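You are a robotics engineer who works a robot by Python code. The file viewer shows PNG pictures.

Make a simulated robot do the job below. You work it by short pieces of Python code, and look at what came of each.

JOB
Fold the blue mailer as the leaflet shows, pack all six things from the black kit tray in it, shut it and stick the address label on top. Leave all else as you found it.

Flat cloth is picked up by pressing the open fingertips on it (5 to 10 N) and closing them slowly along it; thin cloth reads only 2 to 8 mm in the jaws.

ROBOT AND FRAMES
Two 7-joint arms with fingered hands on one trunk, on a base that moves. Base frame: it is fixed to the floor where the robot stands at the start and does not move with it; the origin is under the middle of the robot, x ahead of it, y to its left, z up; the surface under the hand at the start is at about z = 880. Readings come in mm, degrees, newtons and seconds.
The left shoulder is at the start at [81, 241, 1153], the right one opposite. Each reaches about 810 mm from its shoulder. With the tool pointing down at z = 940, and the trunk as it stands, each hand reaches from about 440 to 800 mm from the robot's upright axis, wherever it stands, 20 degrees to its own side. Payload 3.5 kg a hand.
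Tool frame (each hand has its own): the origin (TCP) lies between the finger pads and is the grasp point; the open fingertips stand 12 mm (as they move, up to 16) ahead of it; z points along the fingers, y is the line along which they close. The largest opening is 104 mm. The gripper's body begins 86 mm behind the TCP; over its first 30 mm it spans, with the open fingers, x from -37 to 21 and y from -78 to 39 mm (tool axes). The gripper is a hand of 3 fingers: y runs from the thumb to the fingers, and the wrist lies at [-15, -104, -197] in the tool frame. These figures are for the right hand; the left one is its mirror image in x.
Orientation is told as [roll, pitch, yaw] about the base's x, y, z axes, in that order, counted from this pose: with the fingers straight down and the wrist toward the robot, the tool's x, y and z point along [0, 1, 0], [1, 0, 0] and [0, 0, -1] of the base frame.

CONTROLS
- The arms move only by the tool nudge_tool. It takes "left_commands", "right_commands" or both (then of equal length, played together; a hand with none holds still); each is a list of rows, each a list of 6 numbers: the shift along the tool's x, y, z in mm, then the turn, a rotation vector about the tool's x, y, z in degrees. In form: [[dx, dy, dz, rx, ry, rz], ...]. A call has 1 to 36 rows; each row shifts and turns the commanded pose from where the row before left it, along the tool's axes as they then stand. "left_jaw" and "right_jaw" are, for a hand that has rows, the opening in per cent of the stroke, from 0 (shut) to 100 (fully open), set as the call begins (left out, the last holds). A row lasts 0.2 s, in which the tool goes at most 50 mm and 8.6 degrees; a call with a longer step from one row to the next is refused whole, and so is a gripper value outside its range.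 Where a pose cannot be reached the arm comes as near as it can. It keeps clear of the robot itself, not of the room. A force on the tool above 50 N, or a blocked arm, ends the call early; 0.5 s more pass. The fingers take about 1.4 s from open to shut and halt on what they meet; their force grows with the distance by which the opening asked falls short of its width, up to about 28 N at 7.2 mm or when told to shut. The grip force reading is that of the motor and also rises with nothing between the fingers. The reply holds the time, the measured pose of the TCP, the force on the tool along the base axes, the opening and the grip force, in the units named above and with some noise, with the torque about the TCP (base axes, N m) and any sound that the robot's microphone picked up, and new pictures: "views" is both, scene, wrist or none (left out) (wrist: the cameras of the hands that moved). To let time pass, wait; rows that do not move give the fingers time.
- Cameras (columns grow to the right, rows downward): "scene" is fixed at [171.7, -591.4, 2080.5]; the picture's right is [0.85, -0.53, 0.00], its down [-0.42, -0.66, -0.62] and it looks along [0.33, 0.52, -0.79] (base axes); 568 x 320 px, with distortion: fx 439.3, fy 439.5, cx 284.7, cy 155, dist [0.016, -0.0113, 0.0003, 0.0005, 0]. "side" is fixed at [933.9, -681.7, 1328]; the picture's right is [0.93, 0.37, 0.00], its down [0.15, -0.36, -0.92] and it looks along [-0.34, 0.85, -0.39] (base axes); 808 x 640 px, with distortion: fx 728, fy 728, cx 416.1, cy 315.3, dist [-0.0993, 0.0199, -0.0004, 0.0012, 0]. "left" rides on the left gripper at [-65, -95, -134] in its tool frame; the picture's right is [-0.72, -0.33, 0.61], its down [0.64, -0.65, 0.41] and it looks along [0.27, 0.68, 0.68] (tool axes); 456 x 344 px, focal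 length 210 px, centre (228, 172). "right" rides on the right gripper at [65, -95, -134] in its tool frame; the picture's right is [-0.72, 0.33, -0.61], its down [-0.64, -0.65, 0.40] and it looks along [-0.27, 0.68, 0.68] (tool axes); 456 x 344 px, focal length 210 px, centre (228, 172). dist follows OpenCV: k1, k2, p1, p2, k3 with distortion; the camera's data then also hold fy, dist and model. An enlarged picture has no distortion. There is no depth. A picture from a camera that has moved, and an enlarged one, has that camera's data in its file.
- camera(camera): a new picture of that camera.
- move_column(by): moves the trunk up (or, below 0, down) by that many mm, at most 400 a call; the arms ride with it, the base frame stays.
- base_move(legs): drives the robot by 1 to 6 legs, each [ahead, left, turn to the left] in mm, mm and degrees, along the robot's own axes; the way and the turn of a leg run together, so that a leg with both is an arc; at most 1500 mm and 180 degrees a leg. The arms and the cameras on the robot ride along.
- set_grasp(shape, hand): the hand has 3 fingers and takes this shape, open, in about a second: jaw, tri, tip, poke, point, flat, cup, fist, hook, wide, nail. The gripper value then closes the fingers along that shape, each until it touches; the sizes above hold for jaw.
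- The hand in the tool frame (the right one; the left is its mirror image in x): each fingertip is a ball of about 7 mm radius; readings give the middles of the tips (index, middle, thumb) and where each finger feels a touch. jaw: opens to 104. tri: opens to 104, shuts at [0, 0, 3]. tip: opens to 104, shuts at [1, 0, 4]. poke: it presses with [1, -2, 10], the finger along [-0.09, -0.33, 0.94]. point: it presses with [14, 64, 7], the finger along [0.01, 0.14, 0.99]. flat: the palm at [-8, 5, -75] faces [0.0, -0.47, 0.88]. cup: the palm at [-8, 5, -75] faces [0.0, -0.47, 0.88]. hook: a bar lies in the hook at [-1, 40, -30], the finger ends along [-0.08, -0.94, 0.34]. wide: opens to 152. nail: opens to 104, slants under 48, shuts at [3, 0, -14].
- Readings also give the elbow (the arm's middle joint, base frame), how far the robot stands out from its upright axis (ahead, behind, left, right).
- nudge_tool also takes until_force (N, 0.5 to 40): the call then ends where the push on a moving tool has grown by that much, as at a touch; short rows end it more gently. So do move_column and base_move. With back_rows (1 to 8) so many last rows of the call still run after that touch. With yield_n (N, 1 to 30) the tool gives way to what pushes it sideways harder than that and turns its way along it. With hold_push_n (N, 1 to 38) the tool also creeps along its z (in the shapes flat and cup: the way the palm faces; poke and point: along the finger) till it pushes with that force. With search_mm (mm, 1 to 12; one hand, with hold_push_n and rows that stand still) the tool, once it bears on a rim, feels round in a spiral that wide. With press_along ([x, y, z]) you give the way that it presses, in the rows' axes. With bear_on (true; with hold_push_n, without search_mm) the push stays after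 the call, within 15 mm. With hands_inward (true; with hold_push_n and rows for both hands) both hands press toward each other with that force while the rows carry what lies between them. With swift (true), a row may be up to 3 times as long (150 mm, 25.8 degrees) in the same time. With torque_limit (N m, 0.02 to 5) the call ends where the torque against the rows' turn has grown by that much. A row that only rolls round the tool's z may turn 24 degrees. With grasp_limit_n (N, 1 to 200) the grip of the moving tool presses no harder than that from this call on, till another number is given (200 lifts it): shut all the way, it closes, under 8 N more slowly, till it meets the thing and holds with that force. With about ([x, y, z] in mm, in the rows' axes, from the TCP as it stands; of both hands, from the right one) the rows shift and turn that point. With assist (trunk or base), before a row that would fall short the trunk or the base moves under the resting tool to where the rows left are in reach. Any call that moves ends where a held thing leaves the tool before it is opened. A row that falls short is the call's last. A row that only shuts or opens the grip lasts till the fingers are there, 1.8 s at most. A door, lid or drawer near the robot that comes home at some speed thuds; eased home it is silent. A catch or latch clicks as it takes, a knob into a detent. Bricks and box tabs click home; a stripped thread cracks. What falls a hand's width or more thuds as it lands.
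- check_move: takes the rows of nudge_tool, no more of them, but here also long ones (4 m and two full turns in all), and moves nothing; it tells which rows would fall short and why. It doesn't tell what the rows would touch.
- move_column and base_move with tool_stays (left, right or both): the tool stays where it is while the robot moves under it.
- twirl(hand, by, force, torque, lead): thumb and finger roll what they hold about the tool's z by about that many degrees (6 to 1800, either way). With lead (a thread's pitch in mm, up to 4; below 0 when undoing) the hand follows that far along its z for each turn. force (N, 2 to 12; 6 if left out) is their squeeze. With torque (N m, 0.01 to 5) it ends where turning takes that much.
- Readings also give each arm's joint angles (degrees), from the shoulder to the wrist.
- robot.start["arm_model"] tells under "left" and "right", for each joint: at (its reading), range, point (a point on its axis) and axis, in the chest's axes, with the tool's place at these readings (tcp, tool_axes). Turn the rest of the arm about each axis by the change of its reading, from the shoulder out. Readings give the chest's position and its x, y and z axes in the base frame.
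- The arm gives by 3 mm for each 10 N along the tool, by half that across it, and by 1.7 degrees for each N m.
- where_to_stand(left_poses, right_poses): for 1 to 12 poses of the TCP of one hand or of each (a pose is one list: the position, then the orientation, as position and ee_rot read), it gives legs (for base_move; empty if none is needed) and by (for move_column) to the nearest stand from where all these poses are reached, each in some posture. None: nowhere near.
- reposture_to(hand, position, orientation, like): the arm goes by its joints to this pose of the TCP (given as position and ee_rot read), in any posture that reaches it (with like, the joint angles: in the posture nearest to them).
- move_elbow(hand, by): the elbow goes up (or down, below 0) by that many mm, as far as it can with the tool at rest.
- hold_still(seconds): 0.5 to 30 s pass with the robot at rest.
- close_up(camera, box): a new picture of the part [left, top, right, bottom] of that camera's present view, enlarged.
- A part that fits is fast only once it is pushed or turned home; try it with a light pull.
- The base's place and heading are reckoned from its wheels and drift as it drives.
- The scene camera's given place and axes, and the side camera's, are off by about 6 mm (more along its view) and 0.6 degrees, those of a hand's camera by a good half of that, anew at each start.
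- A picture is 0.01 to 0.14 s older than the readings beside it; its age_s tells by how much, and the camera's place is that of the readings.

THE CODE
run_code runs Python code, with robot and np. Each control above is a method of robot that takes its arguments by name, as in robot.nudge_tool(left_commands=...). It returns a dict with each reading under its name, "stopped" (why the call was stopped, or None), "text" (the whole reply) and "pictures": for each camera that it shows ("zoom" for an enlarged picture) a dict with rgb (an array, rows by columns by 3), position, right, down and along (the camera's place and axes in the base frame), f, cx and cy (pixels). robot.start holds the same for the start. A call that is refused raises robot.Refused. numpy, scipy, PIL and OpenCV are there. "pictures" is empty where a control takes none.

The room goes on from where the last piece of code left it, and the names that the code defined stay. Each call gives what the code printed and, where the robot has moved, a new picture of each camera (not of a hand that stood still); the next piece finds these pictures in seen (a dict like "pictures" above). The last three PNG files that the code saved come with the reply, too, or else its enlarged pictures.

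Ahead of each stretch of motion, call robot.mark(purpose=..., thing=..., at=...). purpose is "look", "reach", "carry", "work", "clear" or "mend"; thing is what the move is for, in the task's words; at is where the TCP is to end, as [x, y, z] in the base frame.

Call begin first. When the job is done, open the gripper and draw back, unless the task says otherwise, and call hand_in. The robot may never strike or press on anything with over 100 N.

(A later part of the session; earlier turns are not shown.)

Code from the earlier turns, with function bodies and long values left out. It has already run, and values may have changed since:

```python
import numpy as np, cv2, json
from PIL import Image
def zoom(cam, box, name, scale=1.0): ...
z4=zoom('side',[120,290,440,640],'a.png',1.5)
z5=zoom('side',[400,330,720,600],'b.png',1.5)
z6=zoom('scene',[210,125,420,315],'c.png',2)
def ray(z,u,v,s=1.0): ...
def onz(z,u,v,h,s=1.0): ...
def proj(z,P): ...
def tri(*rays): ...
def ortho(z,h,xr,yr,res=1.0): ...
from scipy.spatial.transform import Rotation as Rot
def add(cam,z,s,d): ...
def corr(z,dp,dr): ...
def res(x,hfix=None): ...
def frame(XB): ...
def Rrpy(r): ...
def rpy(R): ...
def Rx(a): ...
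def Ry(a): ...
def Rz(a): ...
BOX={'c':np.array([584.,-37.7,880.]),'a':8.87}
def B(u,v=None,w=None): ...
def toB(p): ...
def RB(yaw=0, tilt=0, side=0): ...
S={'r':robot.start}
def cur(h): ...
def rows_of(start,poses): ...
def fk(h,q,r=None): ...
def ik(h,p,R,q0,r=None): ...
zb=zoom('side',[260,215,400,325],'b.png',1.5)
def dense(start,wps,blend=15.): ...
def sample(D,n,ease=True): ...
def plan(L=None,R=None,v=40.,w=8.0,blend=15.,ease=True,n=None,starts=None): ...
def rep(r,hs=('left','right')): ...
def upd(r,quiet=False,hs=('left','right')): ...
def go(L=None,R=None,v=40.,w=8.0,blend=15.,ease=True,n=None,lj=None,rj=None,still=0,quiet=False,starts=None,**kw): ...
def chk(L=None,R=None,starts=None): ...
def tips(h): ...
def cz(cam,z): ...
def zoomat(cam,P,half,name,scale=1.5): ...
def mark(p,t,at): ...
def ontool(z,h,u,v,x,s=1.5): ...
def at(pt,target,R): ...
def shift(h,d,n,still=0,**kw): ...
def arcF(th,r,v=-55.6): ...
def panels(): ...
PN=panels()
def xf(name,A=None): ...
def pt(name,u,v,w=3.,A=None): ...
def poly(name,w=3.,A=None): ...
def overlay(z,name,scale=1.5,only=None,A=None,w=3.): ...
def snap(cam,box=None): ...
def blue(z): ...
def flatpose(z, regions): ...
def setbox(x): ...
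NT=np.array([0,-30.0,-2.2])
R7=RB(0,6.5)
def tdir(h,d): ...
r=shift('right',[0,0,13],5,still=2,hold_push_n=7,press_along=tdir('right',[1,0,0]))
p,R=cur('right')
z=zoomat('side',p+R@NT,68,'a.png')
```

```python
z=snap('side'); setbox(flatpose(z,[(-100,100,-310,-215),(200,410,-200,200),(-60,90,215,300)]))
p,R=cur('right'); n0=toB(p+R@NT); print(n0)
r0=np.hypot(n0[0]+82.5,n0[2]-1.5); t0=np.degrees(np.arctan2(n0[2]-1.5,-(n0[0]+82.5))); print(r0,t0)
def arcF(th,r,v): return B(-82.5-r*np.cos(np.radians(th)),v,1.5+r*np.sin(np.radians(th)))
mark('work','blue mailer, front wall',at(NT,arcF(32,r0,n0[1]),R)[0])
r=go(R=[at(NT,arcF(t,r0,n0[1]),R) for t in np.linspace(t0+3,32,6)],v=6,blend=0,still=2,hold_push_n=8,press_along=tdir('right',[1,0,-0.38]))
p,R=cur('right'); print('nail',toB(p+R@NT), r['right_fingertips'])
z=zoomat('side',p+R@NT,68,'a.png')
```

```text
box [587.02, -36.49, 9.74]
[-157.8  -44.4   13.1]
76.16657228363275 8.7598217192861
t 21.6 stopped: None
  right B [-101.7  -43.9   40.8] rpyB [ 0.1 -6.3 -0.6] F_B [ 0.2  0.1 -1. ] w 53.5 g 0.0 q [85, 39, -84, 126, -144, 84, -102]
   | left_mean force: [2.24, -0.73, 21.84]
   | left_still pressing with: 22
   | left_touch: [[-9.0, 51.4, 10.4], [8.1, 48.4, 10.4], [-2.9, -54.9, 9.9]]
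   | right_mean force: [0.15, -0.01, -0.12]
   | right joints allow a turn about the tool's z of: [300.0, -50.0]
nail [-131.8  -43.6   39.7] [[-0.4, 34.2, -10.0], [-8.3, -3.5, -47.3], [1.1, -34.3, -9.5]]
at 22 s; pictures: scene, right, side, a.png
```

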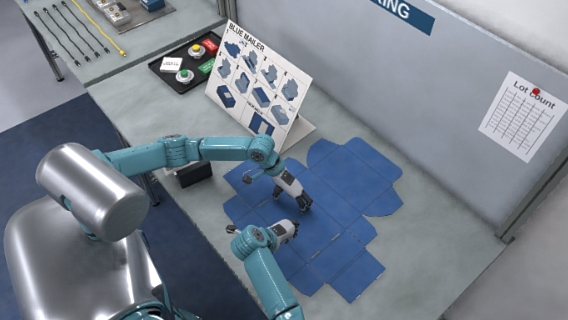

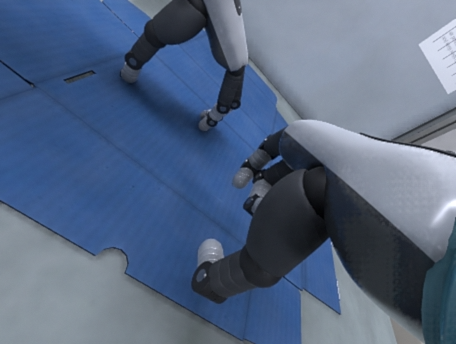

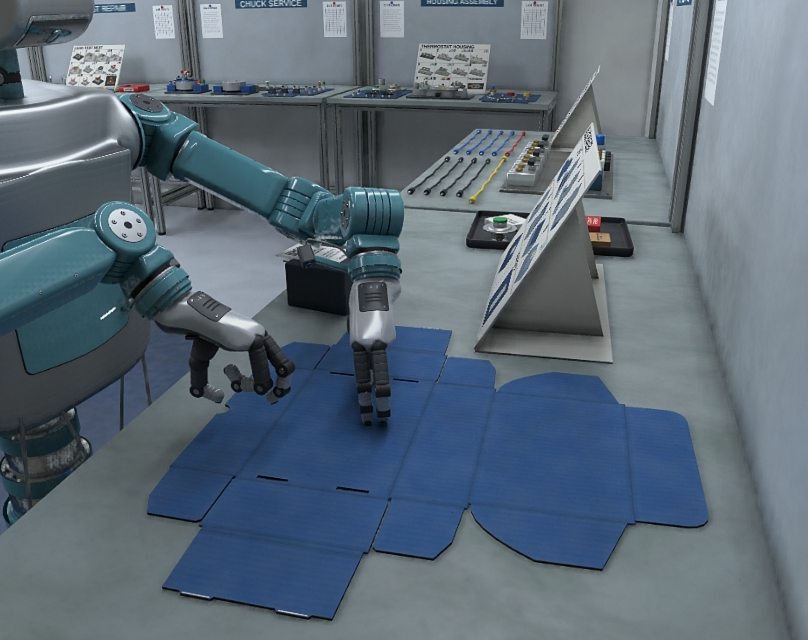

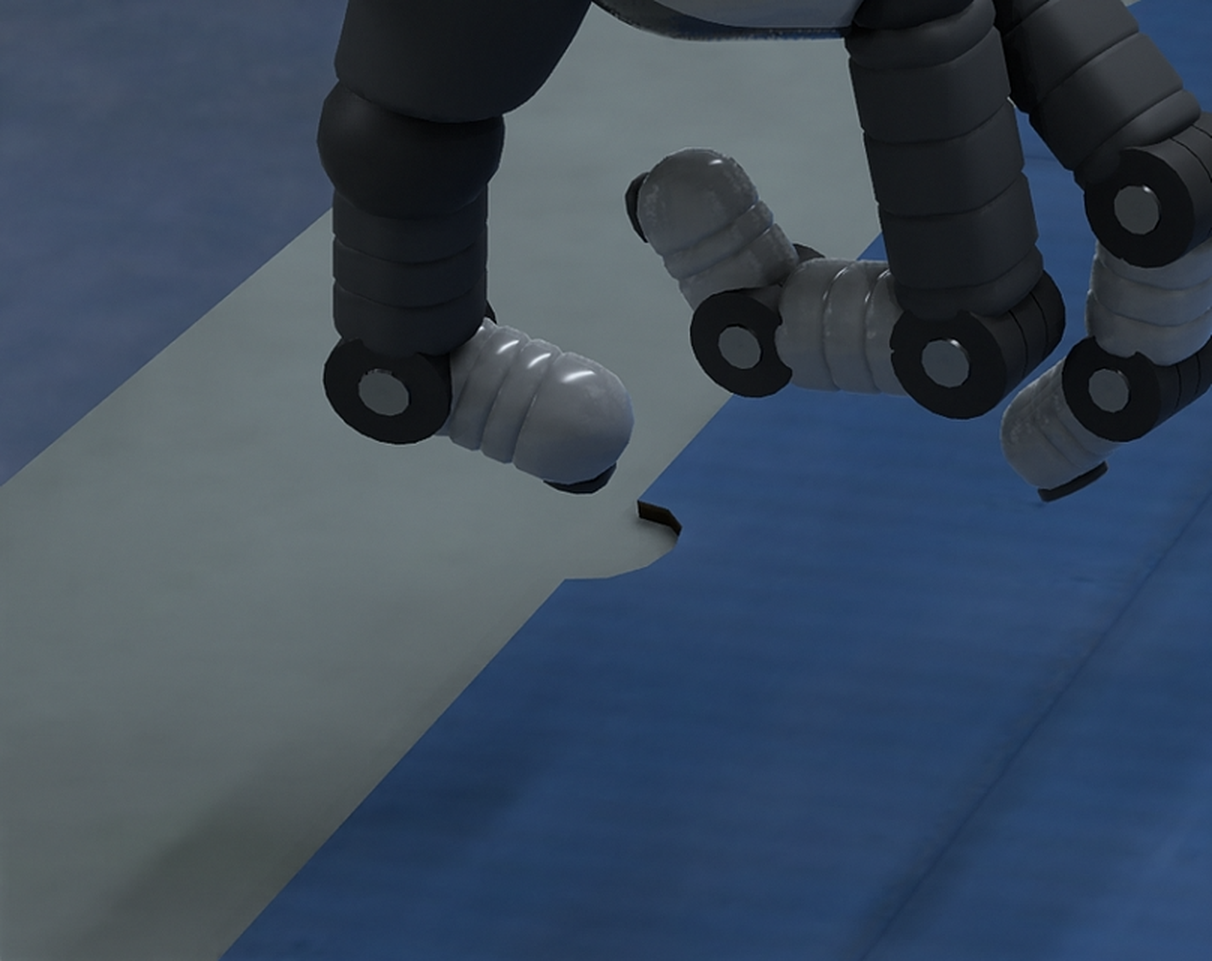

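```python
z=snap('side'); setbox(flatpose(z,[(-100,100,-310,-215),(200,410,-200,200),(-60,90,215,300)]))
zs=cz('scene',robot.start['pictures']['scene'])
print('edge side',[toB(onz(cz('side',z4),u,v,880,1.5)) for u,v in((0,528),(190,372),(510,100))])
print('edge scene',[toB(onz(cz('scene',z6),u,v,880,2)) for u,v in((0,132),(200,383),(370,592))])
print('right end',[toB(onz(cz('scene',z6),u,v,880,2)) for u,v in((985,638),(1130,495))], 'back',[toB(onz(cz('scene',z6),u,v,880,2)) for u,v in((742,5),(1130,308))])
zb_=cz('side',zb)
print('block',[toB(onz(zb_,u,v,880,1.5)) for u,v in((748,878),(247,790),(1031,672))])
print('block top',toB(tri(ray(zb_,730,497,1.5),ray(cz('scene',z6),216,126,2))[0]))
print('leaflet base',[toB(onz(cz('side',z5),u,v,880,1.5)) for u,v in((296,76),(776,116))])
TH=np.array([-0.3,-35.2,-11.3])
for yaw in(0,20,40):
  for tl in(15,22):
    t=at(TH,B(-172,-45,-11),RB(yaw,tl)); print(yaw,tl,*ik('right',*t,S['r']['right_joint angles'])); chk(R=[t])
```

```text
box [587.17, -36.49, 9.8]
edge side [array([-261.6, -178.1,    0. ]), array([-255.4,  -63. ,    0. ]), array([-245.6,  238. ,    0. ])]
edge scene [array([-238.7,  502. ,    0. ]), array([-254.1,  137.6,    0. ]), array([-262.3, -109.5,    0. ])]
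right end [array([  81.5, -469.6,    0. ]), array([ 275.2, -480.9,    0. ])] back [array([453.7, 115.2,   0. ]), array([ 436.8, -378.9,    0. ])]
block [array([-98.4, 315.2,   0. ]), array([-204. ,  336.1,    0. ]), array([-74.6, 428.1,   0. ])]
block top [-98.  310.6  75.2]
leaflet base [array([117.6, 228.6,   0. ]), array([308.7, 232.9,   0. ])]
0 15 [ 106.2   33.2 -126.5  133.5 -164.    76.3  -66. ] 0.24345398460906237
every row is in reach
0 22 [ 122.6   11.5 -147.   134.9 -164.    78.7  -36.3] 9.428597558909997
right hand would fall short: row 1 (row 1: joint 5 at its end (1 is at the shoulder); short by 17.0 mm and 5.0 degrees; another posture of the arm reaches the last pose; with assist the robot looks for a place from which the rows are in reach)
20 15 [  75.4   49.7  -91.9  132.2 -163.2   59.4 -110.5] 0.009390931793790325
every row is in reach
20 22 [  15.3   23.3  -26.4  134.2 -164.    67.5 -167.5] 0.6063314183427173
right hand would fall short: row 1 (row 1: joint 5 at its end (1 is at the shoulder); short by 21.0 mm and 8.0 degrees; another posture of the arm reaches the last pose; with assist the robot looks for a place from which the rows are in reach)
40 15 [  81.6   53.4  -96.4  127.2 -147.3   36.9 -133. ] 0.01734711871922656
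every row is in reach
40 22 [  77.    56.6  -95.1  128.5 -160.    30.9 -126. ] 0.016201450356018637
every row is in reach
at 22 s; pictures: scene, side
```

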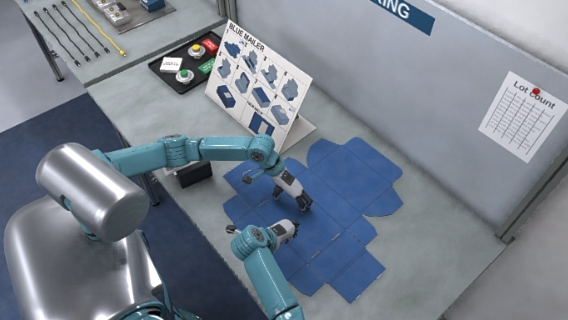

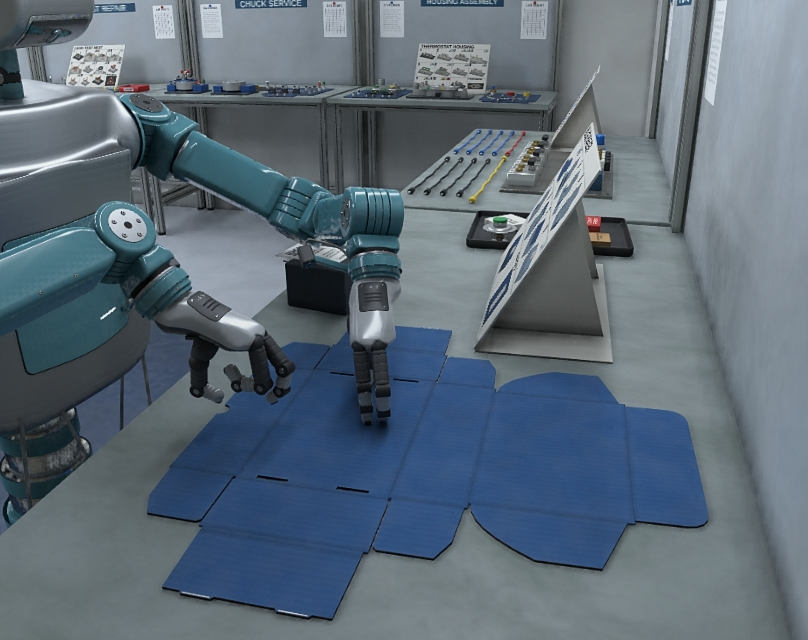

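```python
d=Rz(BOX['a'])@np.array([-128,-60,0.])
mark('carry','blue mailer, to the bench edge',cur('left')[0]+d)
r=upd(robot.nudge_tool(left_commands=[[0.]*6]*3,hold_push_n=11,bear_on=True),hs=['left'])
r=upd(robot.base_move(legs=[[float(d[0]),float(d[1]),0.]]))
print(r['robot x, y, heading'])
BOX['c']=BOX['c']+d
z=snap('side'); setbox(flatpose(z,[(-100,100,-310,-215),(200,410,-200,200),(-20,90,215,300)]))
overlay(snap('side',[0,290,600,640]),'a.png')
```

```text
t 22.3 stopped: None
  left B [12.6 51.6 13.8] rpyB [  0.   -0.3 -70.7] F_B [ 1.  -1.3 12. ] w 83.3 g 0.9 q [71, 15, -54, 76, 64, -70, -15]
   | left_mean force: [1.46, -0.71, 15.19]
   | left_still pressing with: 11
   | left_touch: [-, [8.3, 49.0, 10.4], [-2.1, -53.9, 11.3]]
   | right_mean force: [-0.25, -0.36, -0.08]
   | left joints allow a turn about the tool's z of: [50.0, -140.0]
t 23.9 stopped: None
  left B [-114.2  -11.4   14.3] rpyB [  0.2  -0.6 -71. ] F_B [-2.  -1.3 12.5] w 83.9 g 1.1 q [71, 16, -54, 76, 64, -70, -15]
  right B [-227.7 -106.9   40.3] rpyB [ 0.1 -6.3 -0.8] F_B [ 0.7 -0.1  0.1] w 53.5 g 0.0 q [85, 39, -84, 126, -144, 84, -102]
   | left_touch: [-, [9.6, 47.9, 11.9], [-3.2, -56.0, 10.2]]
[-112.1, -81.5, -0.1]
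box [436.28, -129.42, 11.17]
at 24 s; pictures: scene, right, left, side, a.png
```

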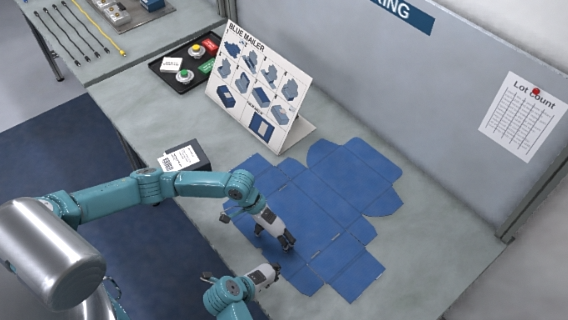

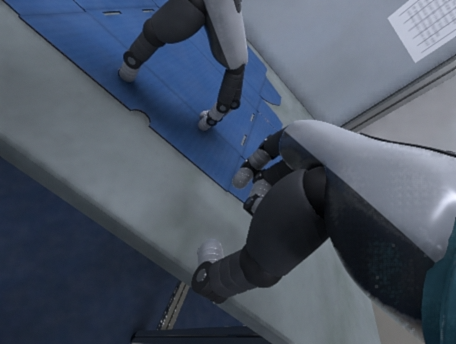

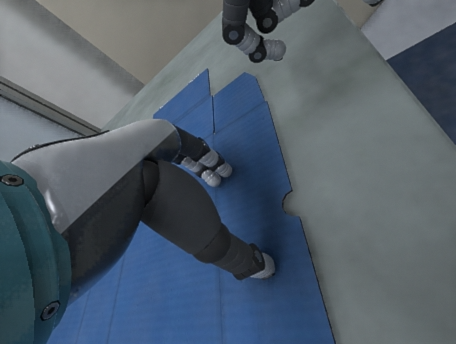

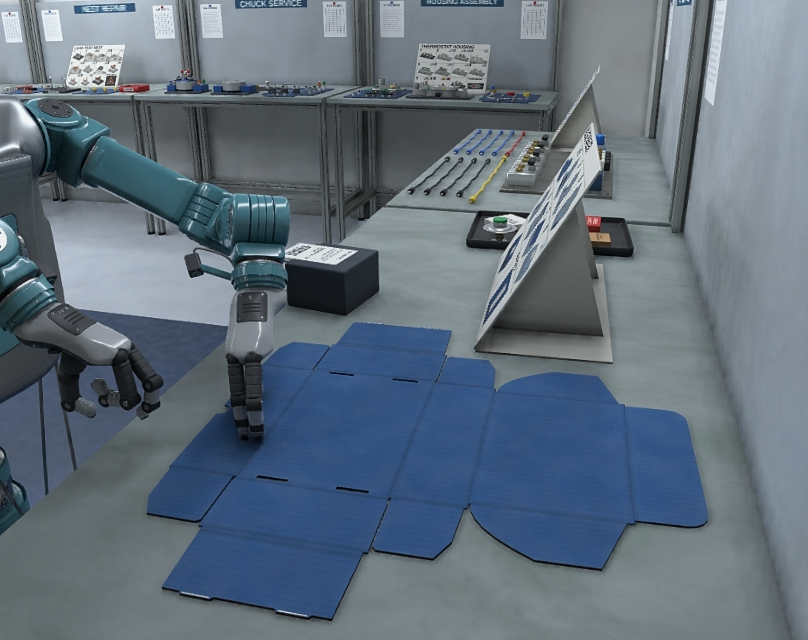

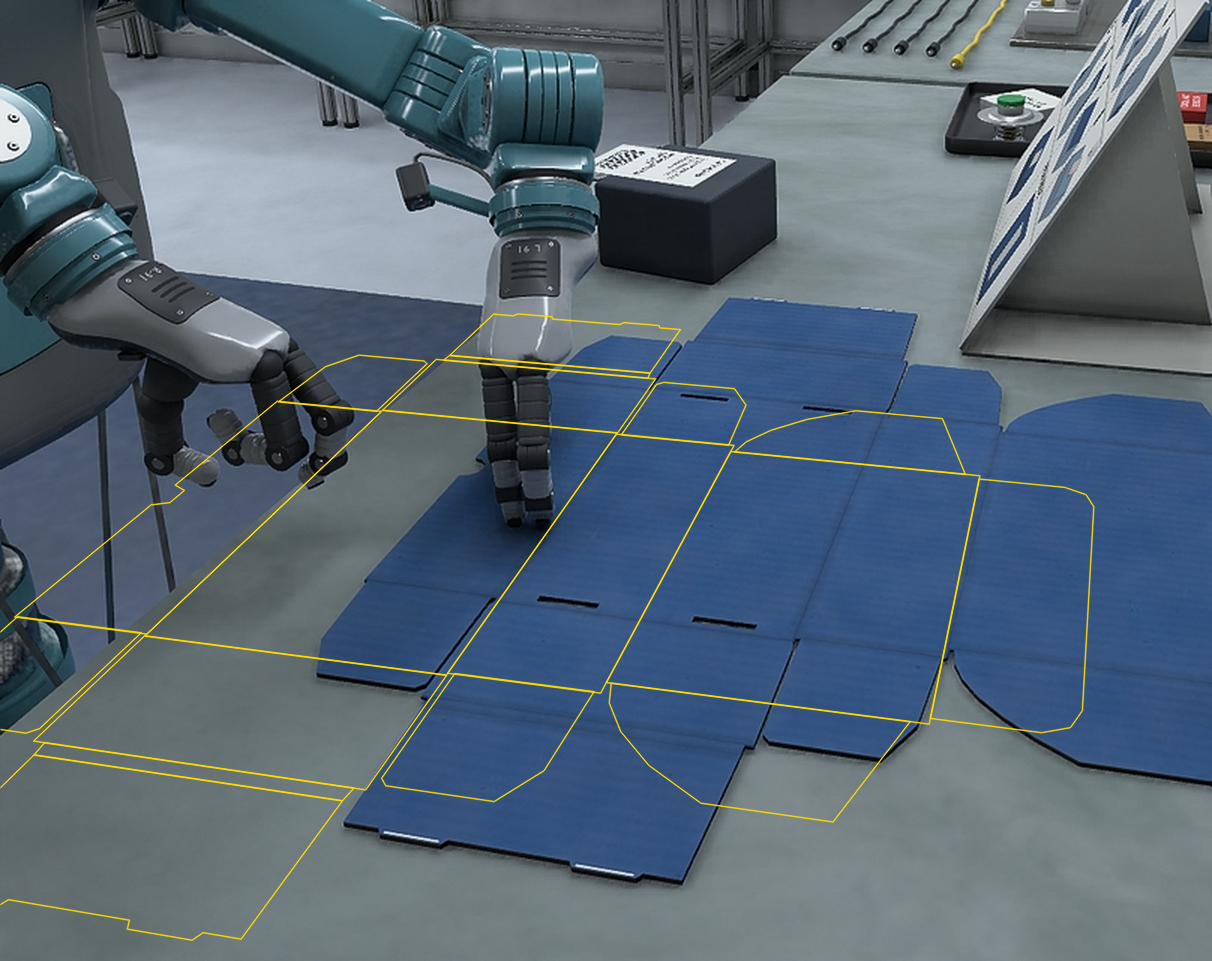

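```python
setbox([587.17,-36.49,9.8])
z=snap('side'); setbox(flatpose(z,[(-100,100,-310,-215),(200,410,-200,200),(-20,90,215,300)]))
mark('mend','blue mailer, base',B(5,42,0))
upd(robot.set_grasp(shape='wide',hand='left'),hs=['left'])
print(S['r']['left_fingertips'])
def drawtips(z,name,scale=1.5,hs=('left','right'),model=True):
    if model: overlay(z,name,scale); im=np.array(Image.open(name))
    else: im=np.array(Image.fromarray(z['rgb']).resize((int(z['rgb'].shape[1]*scale),int(z['rgb'].shape[0]*scale)),Image.LANCZOS))
    for h in hs:
        for t in tips(h):
            uv=(proj(z,t)[0]+0.5)*scale-0.5; rr=7.4*z['f']*scale/((t-z['position'])@z['along'])
            if rr>0 and abs(uv).max()<5000: cv2.circle(im,(int(uv[0]),int(uv[1])),int(rr),(255,60,60),1,cv2.LINE_AA)
    Image.fromarray(im).save(name)
drawtips(snap('side',[40,320,300,500]),'a.png',model=False)
drawtips(snap('scene',[215,210,315,300]),'b.png',2,model=False)
for yaw in(-70,-55):
    t=(B(5,42,5),RB(yaw)); print(*ik('left',*t,S['r']['left_joint angles'])); chk(L=[t])
```

```text
box [587.17, -36.49, 9.8]
box [586.71, -36.86, 9.88]
t 24.8 stopped: None
  left B [-111.5   -9.1   13.1] rpyB [  0.2  -0.6 -71.1] F_B [ 0.1 -0.4  0.6] w 148.7 g 0.1 q [71, 15, -54, 76, 64, -70, -15]
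[[-6.1, 80.8, -15.4], [10.9, 81.0, -12.1], [-0.1, -82.2, -12.9]]
[ 88.5  -1.1 -45.1  12.1  74.5 -64.7 -58. ] 1.89227606143712
left hand would fall short: row 1 (row 1: the arm is stretched; short by 3.0 mm and 0.0 degrees; the last pose is in reach with the trunk moved by -150.0 mm; with assist the robot looks for a place from which the rows are in reach)
[ 80.1   8.6 -51.3  41.   65.1 -62.1 -24.7] 0.02200154520904165
every row is in reach
at 25 s; pictures: scene, left, side, a.png, b.png
```

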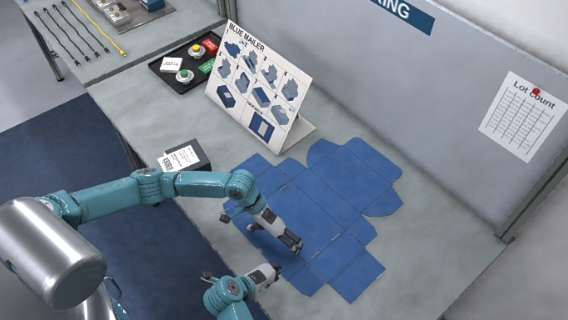

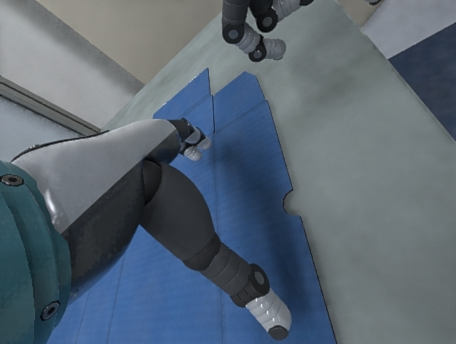

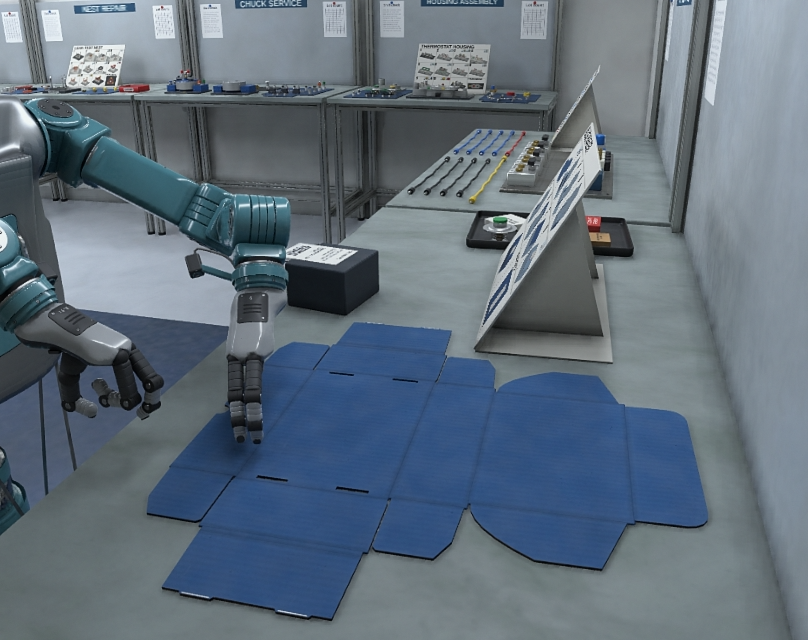

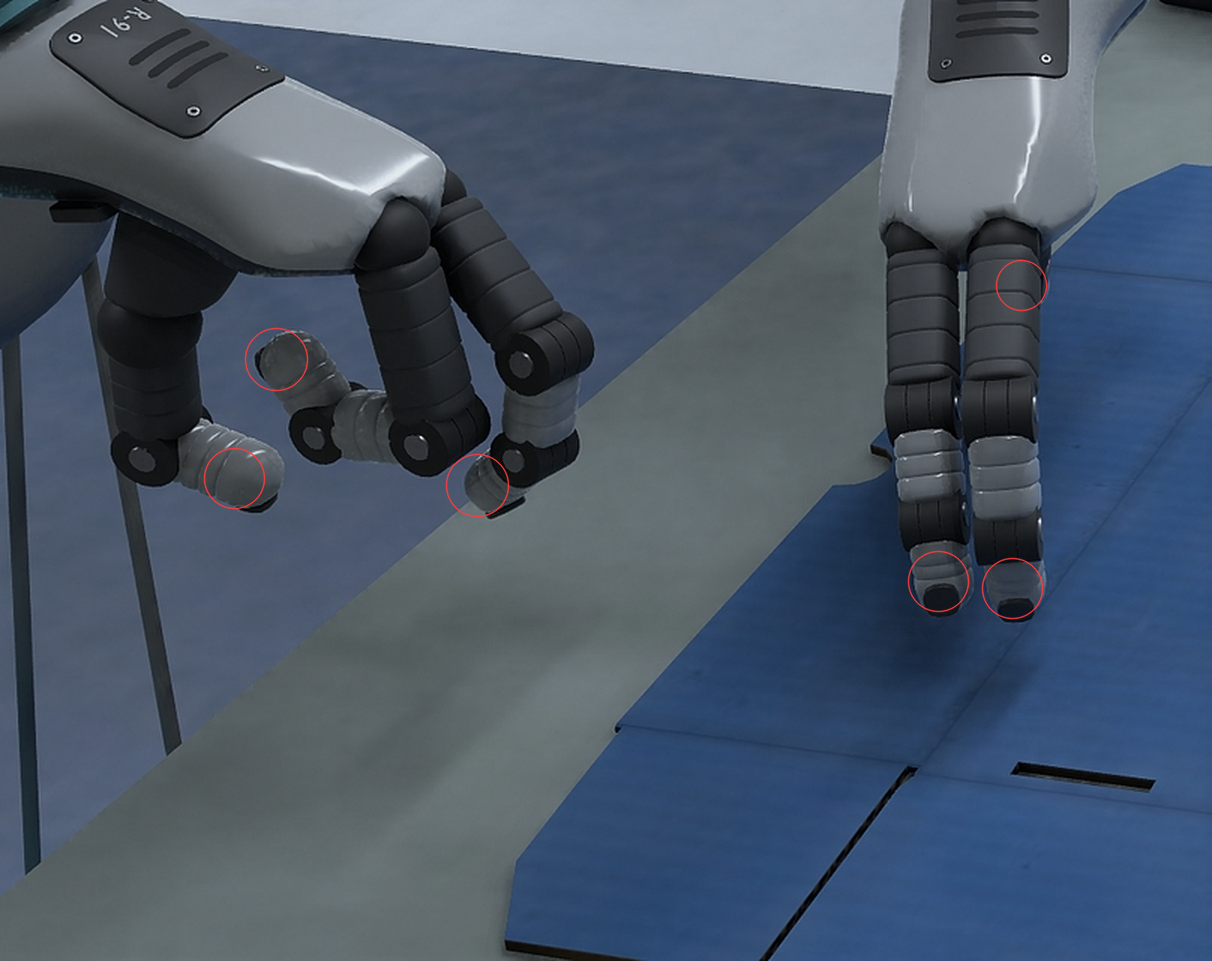

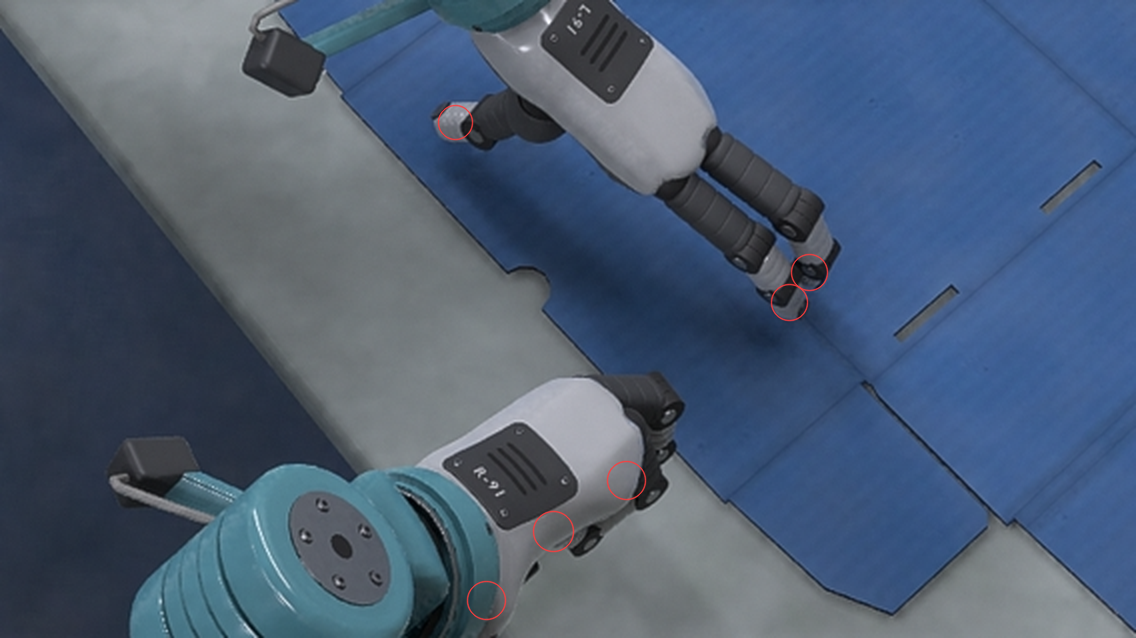

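```python
RL=RB(-57)
tL=(B(18,35,1),RL); chk(L=[tL])
mark('reach','blue mailer, base',B(18,35,-2))
go(L=[(B(-10,25,14),RB(-60)),tL],v=35,blend=10)
r=upd(robot.nudge_tool(left_commands=[[0.]*6]*4,hold_push_n=10),hs=['left'])
print(r['left_fingertips'])
mark('carry','blue mailer, to the bench edge',B(18-128,35-60,-2))
r=shift('left',[-21,-10,0],2,hold_push_n=10)
z=snap('side'); setbox(flatpose(z,[(-100,100,-310,-215),(200,410,-200,200),(-20,90,215,300)]))
```

```text
every row is in reach
t 27.2 stopped: None
  left B [17.4 33.8  0.5] rpyB [ -0.   -0.1 -57.2] F_B [0.1 0.3 0.5] w 151.2 g 0.0 q [85, 1, -48, 23, 68, -60, -37]
   | left joints allow a turn about the tool's z of: [0.0, -80.0]
t 28.6 stopped: None
  left B [18.9 33.6 -5.2] rpyB [  0.2  -0.8 -57.1] F_B [-2.9  2.4 10.3] w 151.2 g 0.1 q [86, -1, -47, 17, 68, -57, -41]
   | left_mean force: [-1.42, 1.29, 5.19]
   | left_touch: [-, [9.1, 88.2, -6.8], [-0.6, -83.5, -9.9]]
   | right_mean force: [0.11, 0.02, -0.07]
   | left joints allow a turn about the tool's z of: [0.0, 0.0]
[[-5.6, 82.5, -13.7], [11.2, 84.5, -14.9], [-0.2, -84.3, -15.8]]
t 29.5 stopped: None
  left B [-1.9 24.3 -4.9] rpyB [  0.3  -0.6 -57.1] F_B [ 2.3  1.8 10. ] w 150.4 g 0.0 q [79, 6, -50, 40, 64, -61, -27]
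  right B [-228.5 -106.4   40.7] rpyB [ 0.1 -6.3 -0.9] F_B [-0.4 -0.4  0.1] w 53.5 g 0.1 q [85, 39, -84, 126, -144, 84, -102]
   | left_touch: [-, [9.4, 89.1, -7.6], [2.7, -82.9, -10.0]]
   | left joints allow a turn about the tool's z of: [10.0, -90.0]
box [582.45, -40.77, 10.93]
at 30 s; pictures: scene, left, side
```

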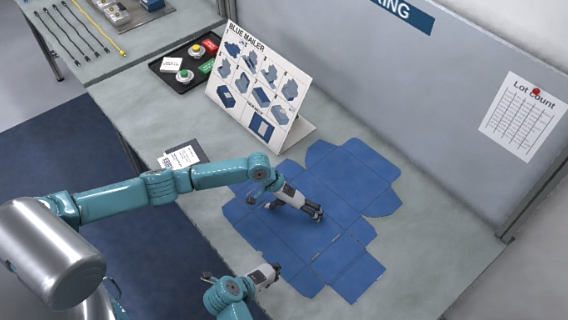

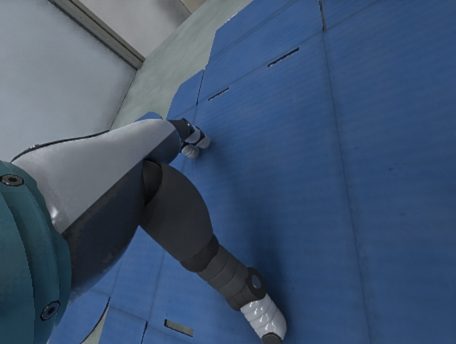

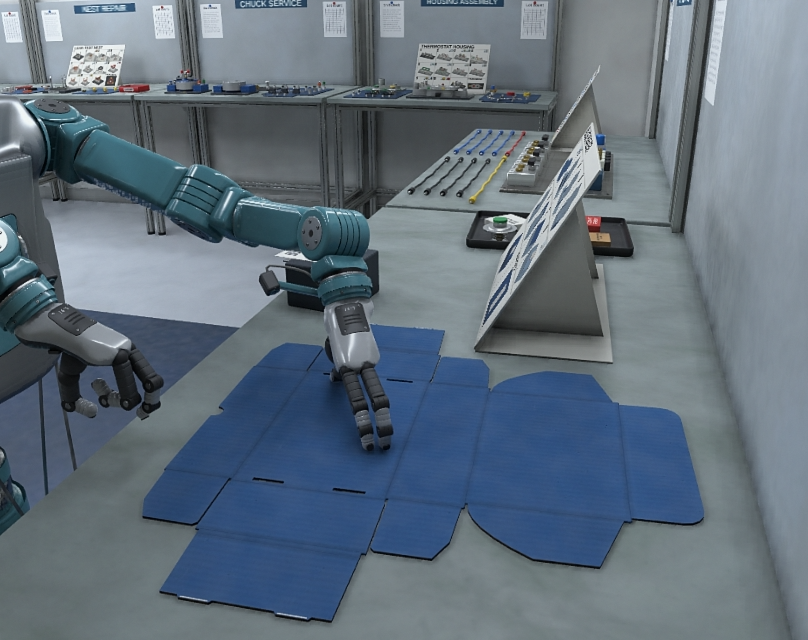

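```python
print(S['r']['left_fingertips'],S['r']['left_moment'])
drawtips(snap('side',[300,340,436,460]),'a.png',model=False)
drawtips(snap('scene',[255,180,345,232]),'b.png',2,model=False)
drawtips(snap('left',[130,100,330,344]),'c.png',2,model=False,hs=['left'])
```

```text
[[-5.6, 82.5, -13.7], [11.7, 84.5, -14.4], [3.5, -82.7, -15.1]] [-0.12, -0.12, 0.01]
at 30 s; pictures: a.png, b.png, c.png
```

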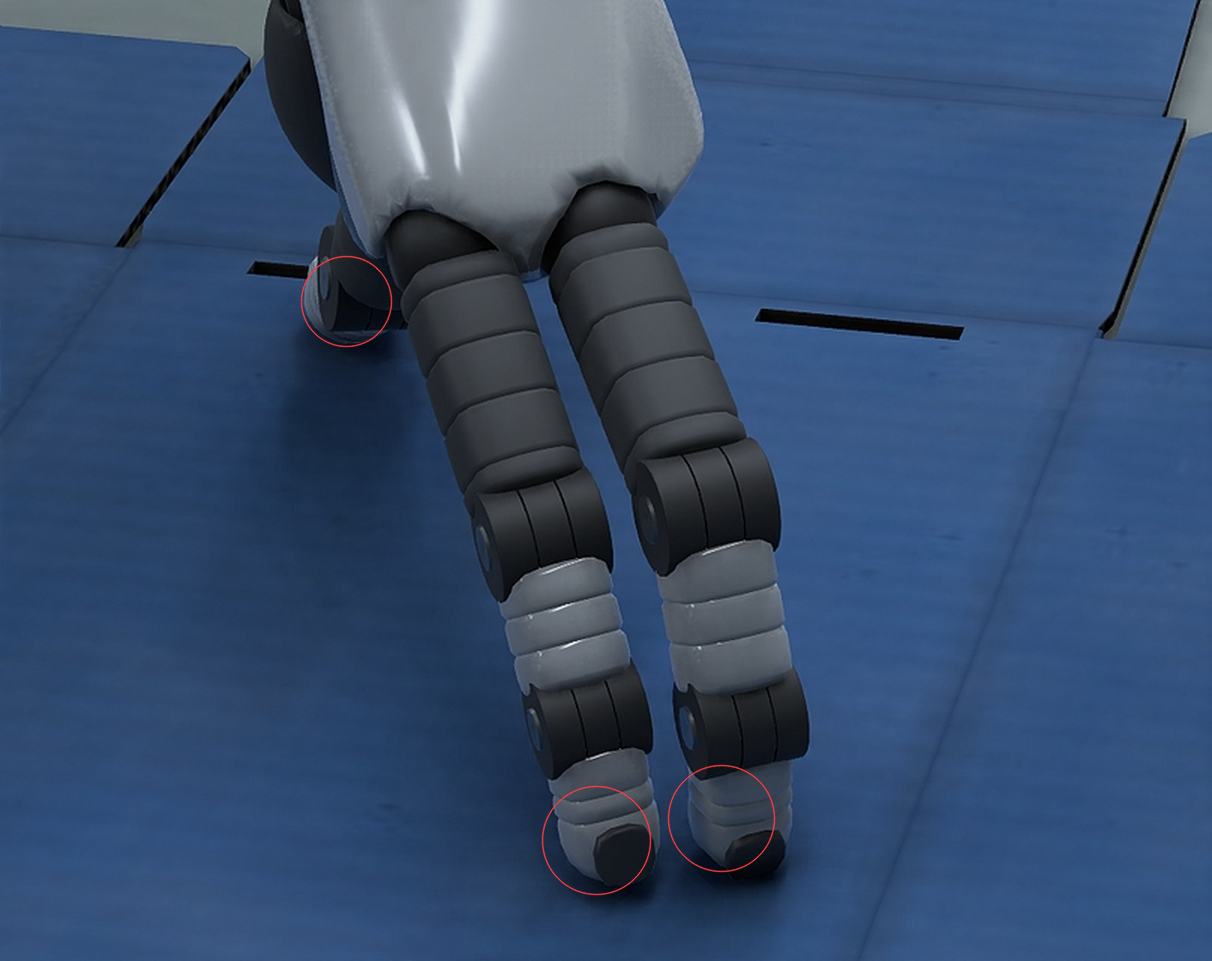

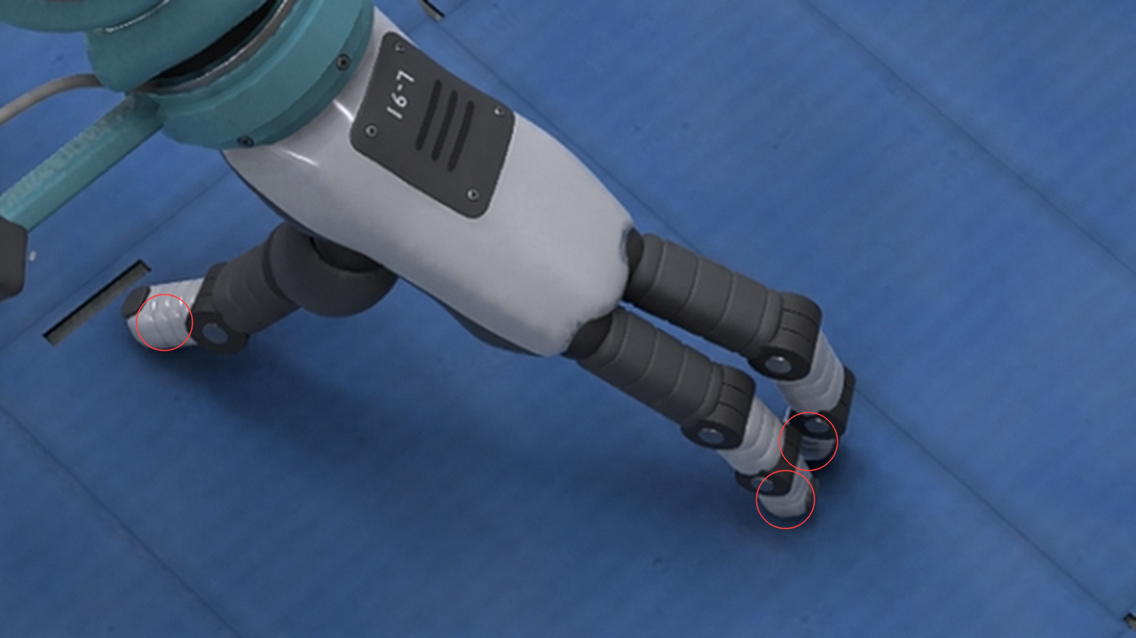

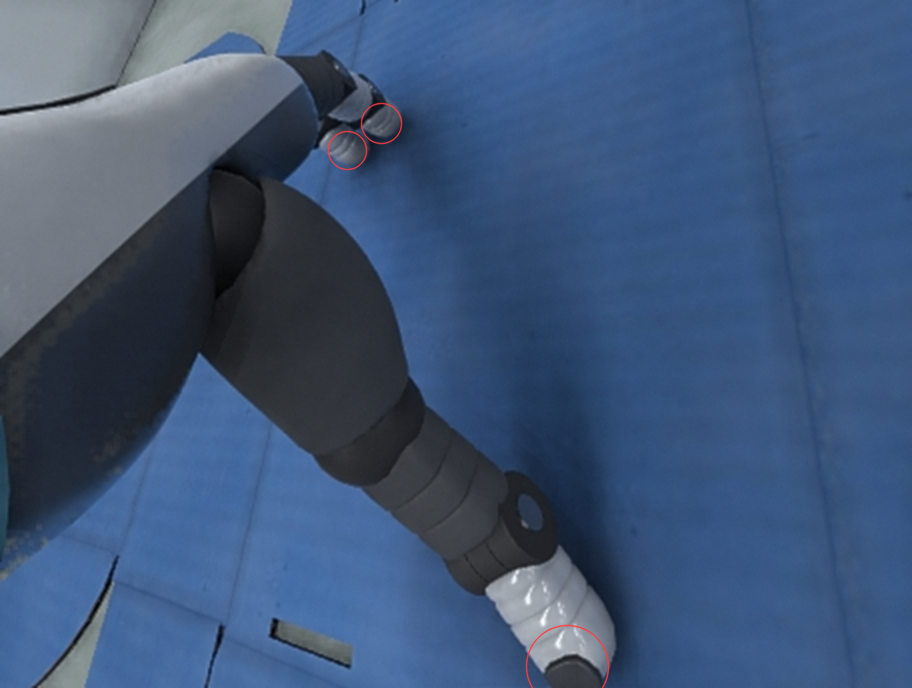

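```python
p,R=cur('left'); piv=np.array([-3,0,-7.]); c0=p+R@piv
R2=R@Rot.from_euler('y',12,degrees=True).as_matrix()
print('lean: z axis in box frame',R2[:,2]@Rz(BOX['a']))
mark('carry','blue mailer, to the bench edge',c0+Rz(BOX['a'])@np.array([-120,-55,0]))
go(L=[at(piv,c0+[0,0,0.5],R2)],w=6,hs=None) if False else go(L=[at(piv,c0+[0,0,0.5],R2)],w=6)
dn=tdir('left',[0,0,-1])
r=shift('left',[-36,-16,0],4,still=3,hold_push_n=10,press_along=dn)
print(r['left_fingertips'],r['left_moment'])
BOX['c']=BOX['c']+Rz(BOX['a'])@np.array([-15,-7,0])
z=snap('side'); setbox(flatpose(z,[(-100,100,-310,-215),(200,410,-200,200),(-20,90,215,300)]))
overlay(snap('side',[80,290,720,640]),'a.png')
```

```text
lean: z axis in box frame [ 0.2  0.1 -1. ]
t 30.6 stopped: None
  left B [ 4.  27.5 -5.1] rpyB [ 11.8  -0.7 -58.4] F_B [ 0.6 -1.2  5.8] w 152.0 g 0.0 q [76, 10, -56, 54, 52, -59, -16]
   | left_touch: [[-7.1, 83.0, -7.8], [5.9, 85.5, -5.6], [-2.4, -84.6, -10.4]]
   | left joints allow a turn about the tool's z of: [20.0, -90.0]
t 32.3 stopped: None
  left B [-31.   10.1  -5.5] rpyB [ 11.9  -0.7 -58.3] F_B [ 4.6  0.8 10.3] w 152.0 g 0.0 q [73, 12, -57, 66, 47, -63, -7]
  right B [-225.3  -99.2   40.7] rpyB [ 0.1 -6.3 -1.9] F_B [-0.5 -0.8 -0.5] w 53.5 g 0.0 q [85, 39, -84, 126, -144, 84, -102]
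   | left_mean force: [3.46, 2.3, 10.4]
   | left_touch: [[-6.4, 82.8, -9.1], [7.1, 88.3, -6.1], [-1.3, -84.5, -10.1]]
   | right_mean force: [-0.08, -0.18, 0.06]
   | left joints allow a turn about the tool's z of: [40.0, -100.0]
[[-6.3, 83.7, -14.6], [11.3, 83.1, -13.1], [0.3, -84.5, -15.5]] [-0.01, 0.02, -0.06]
box [573.17, -48.0, 12.16]
at 32 s; pictures: scene, left, side, a.png
```

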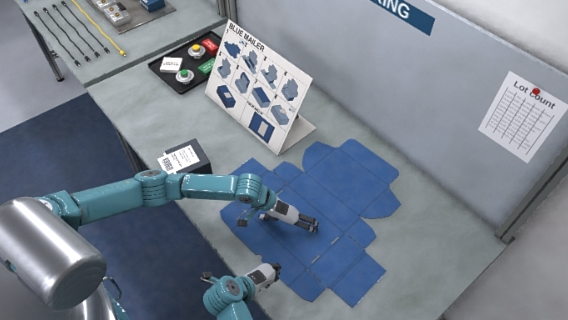

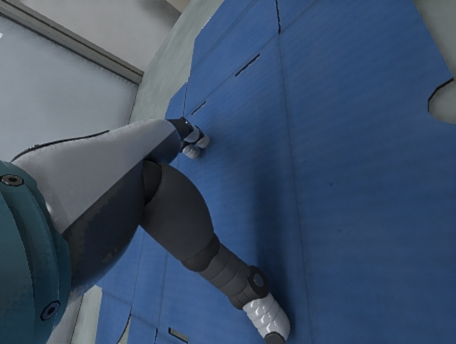

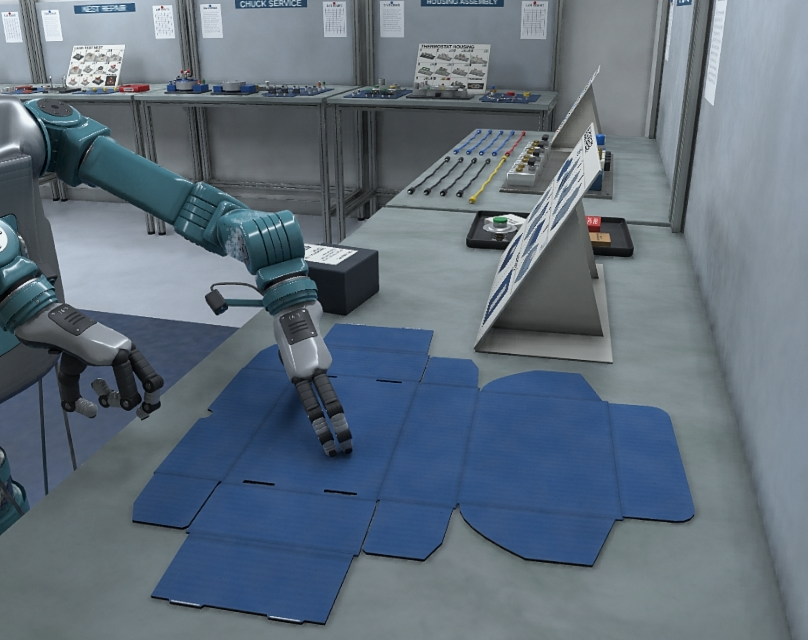

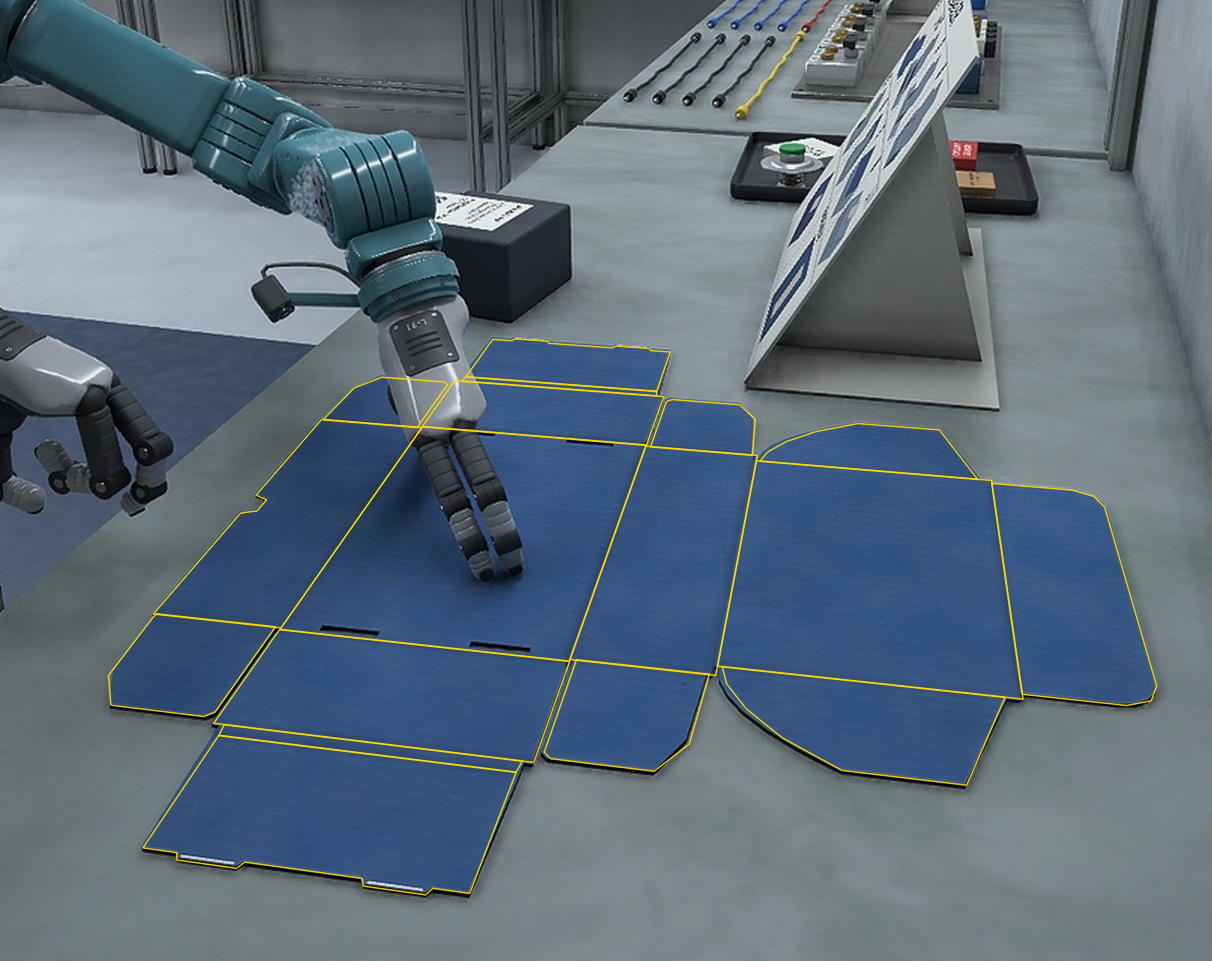

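```python
E1=np.array([587.17,-36.49,880])+Rz(9.8)@np.array([-261.6,-178.1,0]); E2=np.array([587.17,-36.49,880])+Rz(9.8)@np.array([-245.6,238,0])
BLK=np.array([587.17,-36.49,880])+Rz(9.8)@np.array([-98.4,315.2,0]); LEAF=np.array([587.17,-36.49,880])+Rz(9.8)@np.array([117.6,228.6,0])
print(toB(E1),toB(E2),toB(BLK),toB(LEAF))
IR=np.array([0,31,-0.5]); IL=np.array([3,84,-6.5])
tR=at(IR,B(87,-224,4),RB(0,-5)); tL=at(IL,B(92,232,4),RB(-8,-3))
print(*ik('right',*tR,S['r']['right_joint angles'])); chk(R=[tR])
print(*ik('left',*tL,S['r']['left_joint angles'])); chk(L=[tL])
tR=at([1.7,57.7,10],B(90,-224,4),RB(0,-4)); print(*ik('right',*tR,S['r']['right_joint angles'])); chk(R=[tR])
```

```text
[-252.6 -158.9    0. ] [-219.5  256.2    0. ] [-69.2 327.3   0. ] [143.  231.9   0. ]
[  93.7    5.1  -98.3   19.4  -90.7   41.8 -172. ] 34.97595696983096
right hand would fall short: row 1 (row 1: joint 7 at its end (1 is at the shoulder); short by 48.0 mm and 2.0 degrees; the last pose is in reach with the trunk moved by -150.0 mm; with assist the robot looks for a place from which the rows are in reach)
[ 63.5  34.3 -42.7  81.6  37.4 -78.3  32.9] 0.012248394348590614
every row is in reach
[  95.3    8.   -97.1   23.9  -90.7   46.1 -172. ] 18.158926800364053
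right hand would fall short: row 1 (row 1: joint 7 at its end (1 is at the shoulder); short by 24.0 mm and 1.0 degrees; the last pose is in reach with the trunk moved by -50.0 mm; with assist the robot looks for a place from which the rows are in reach)
at 32 s; pictures: scene, side
```

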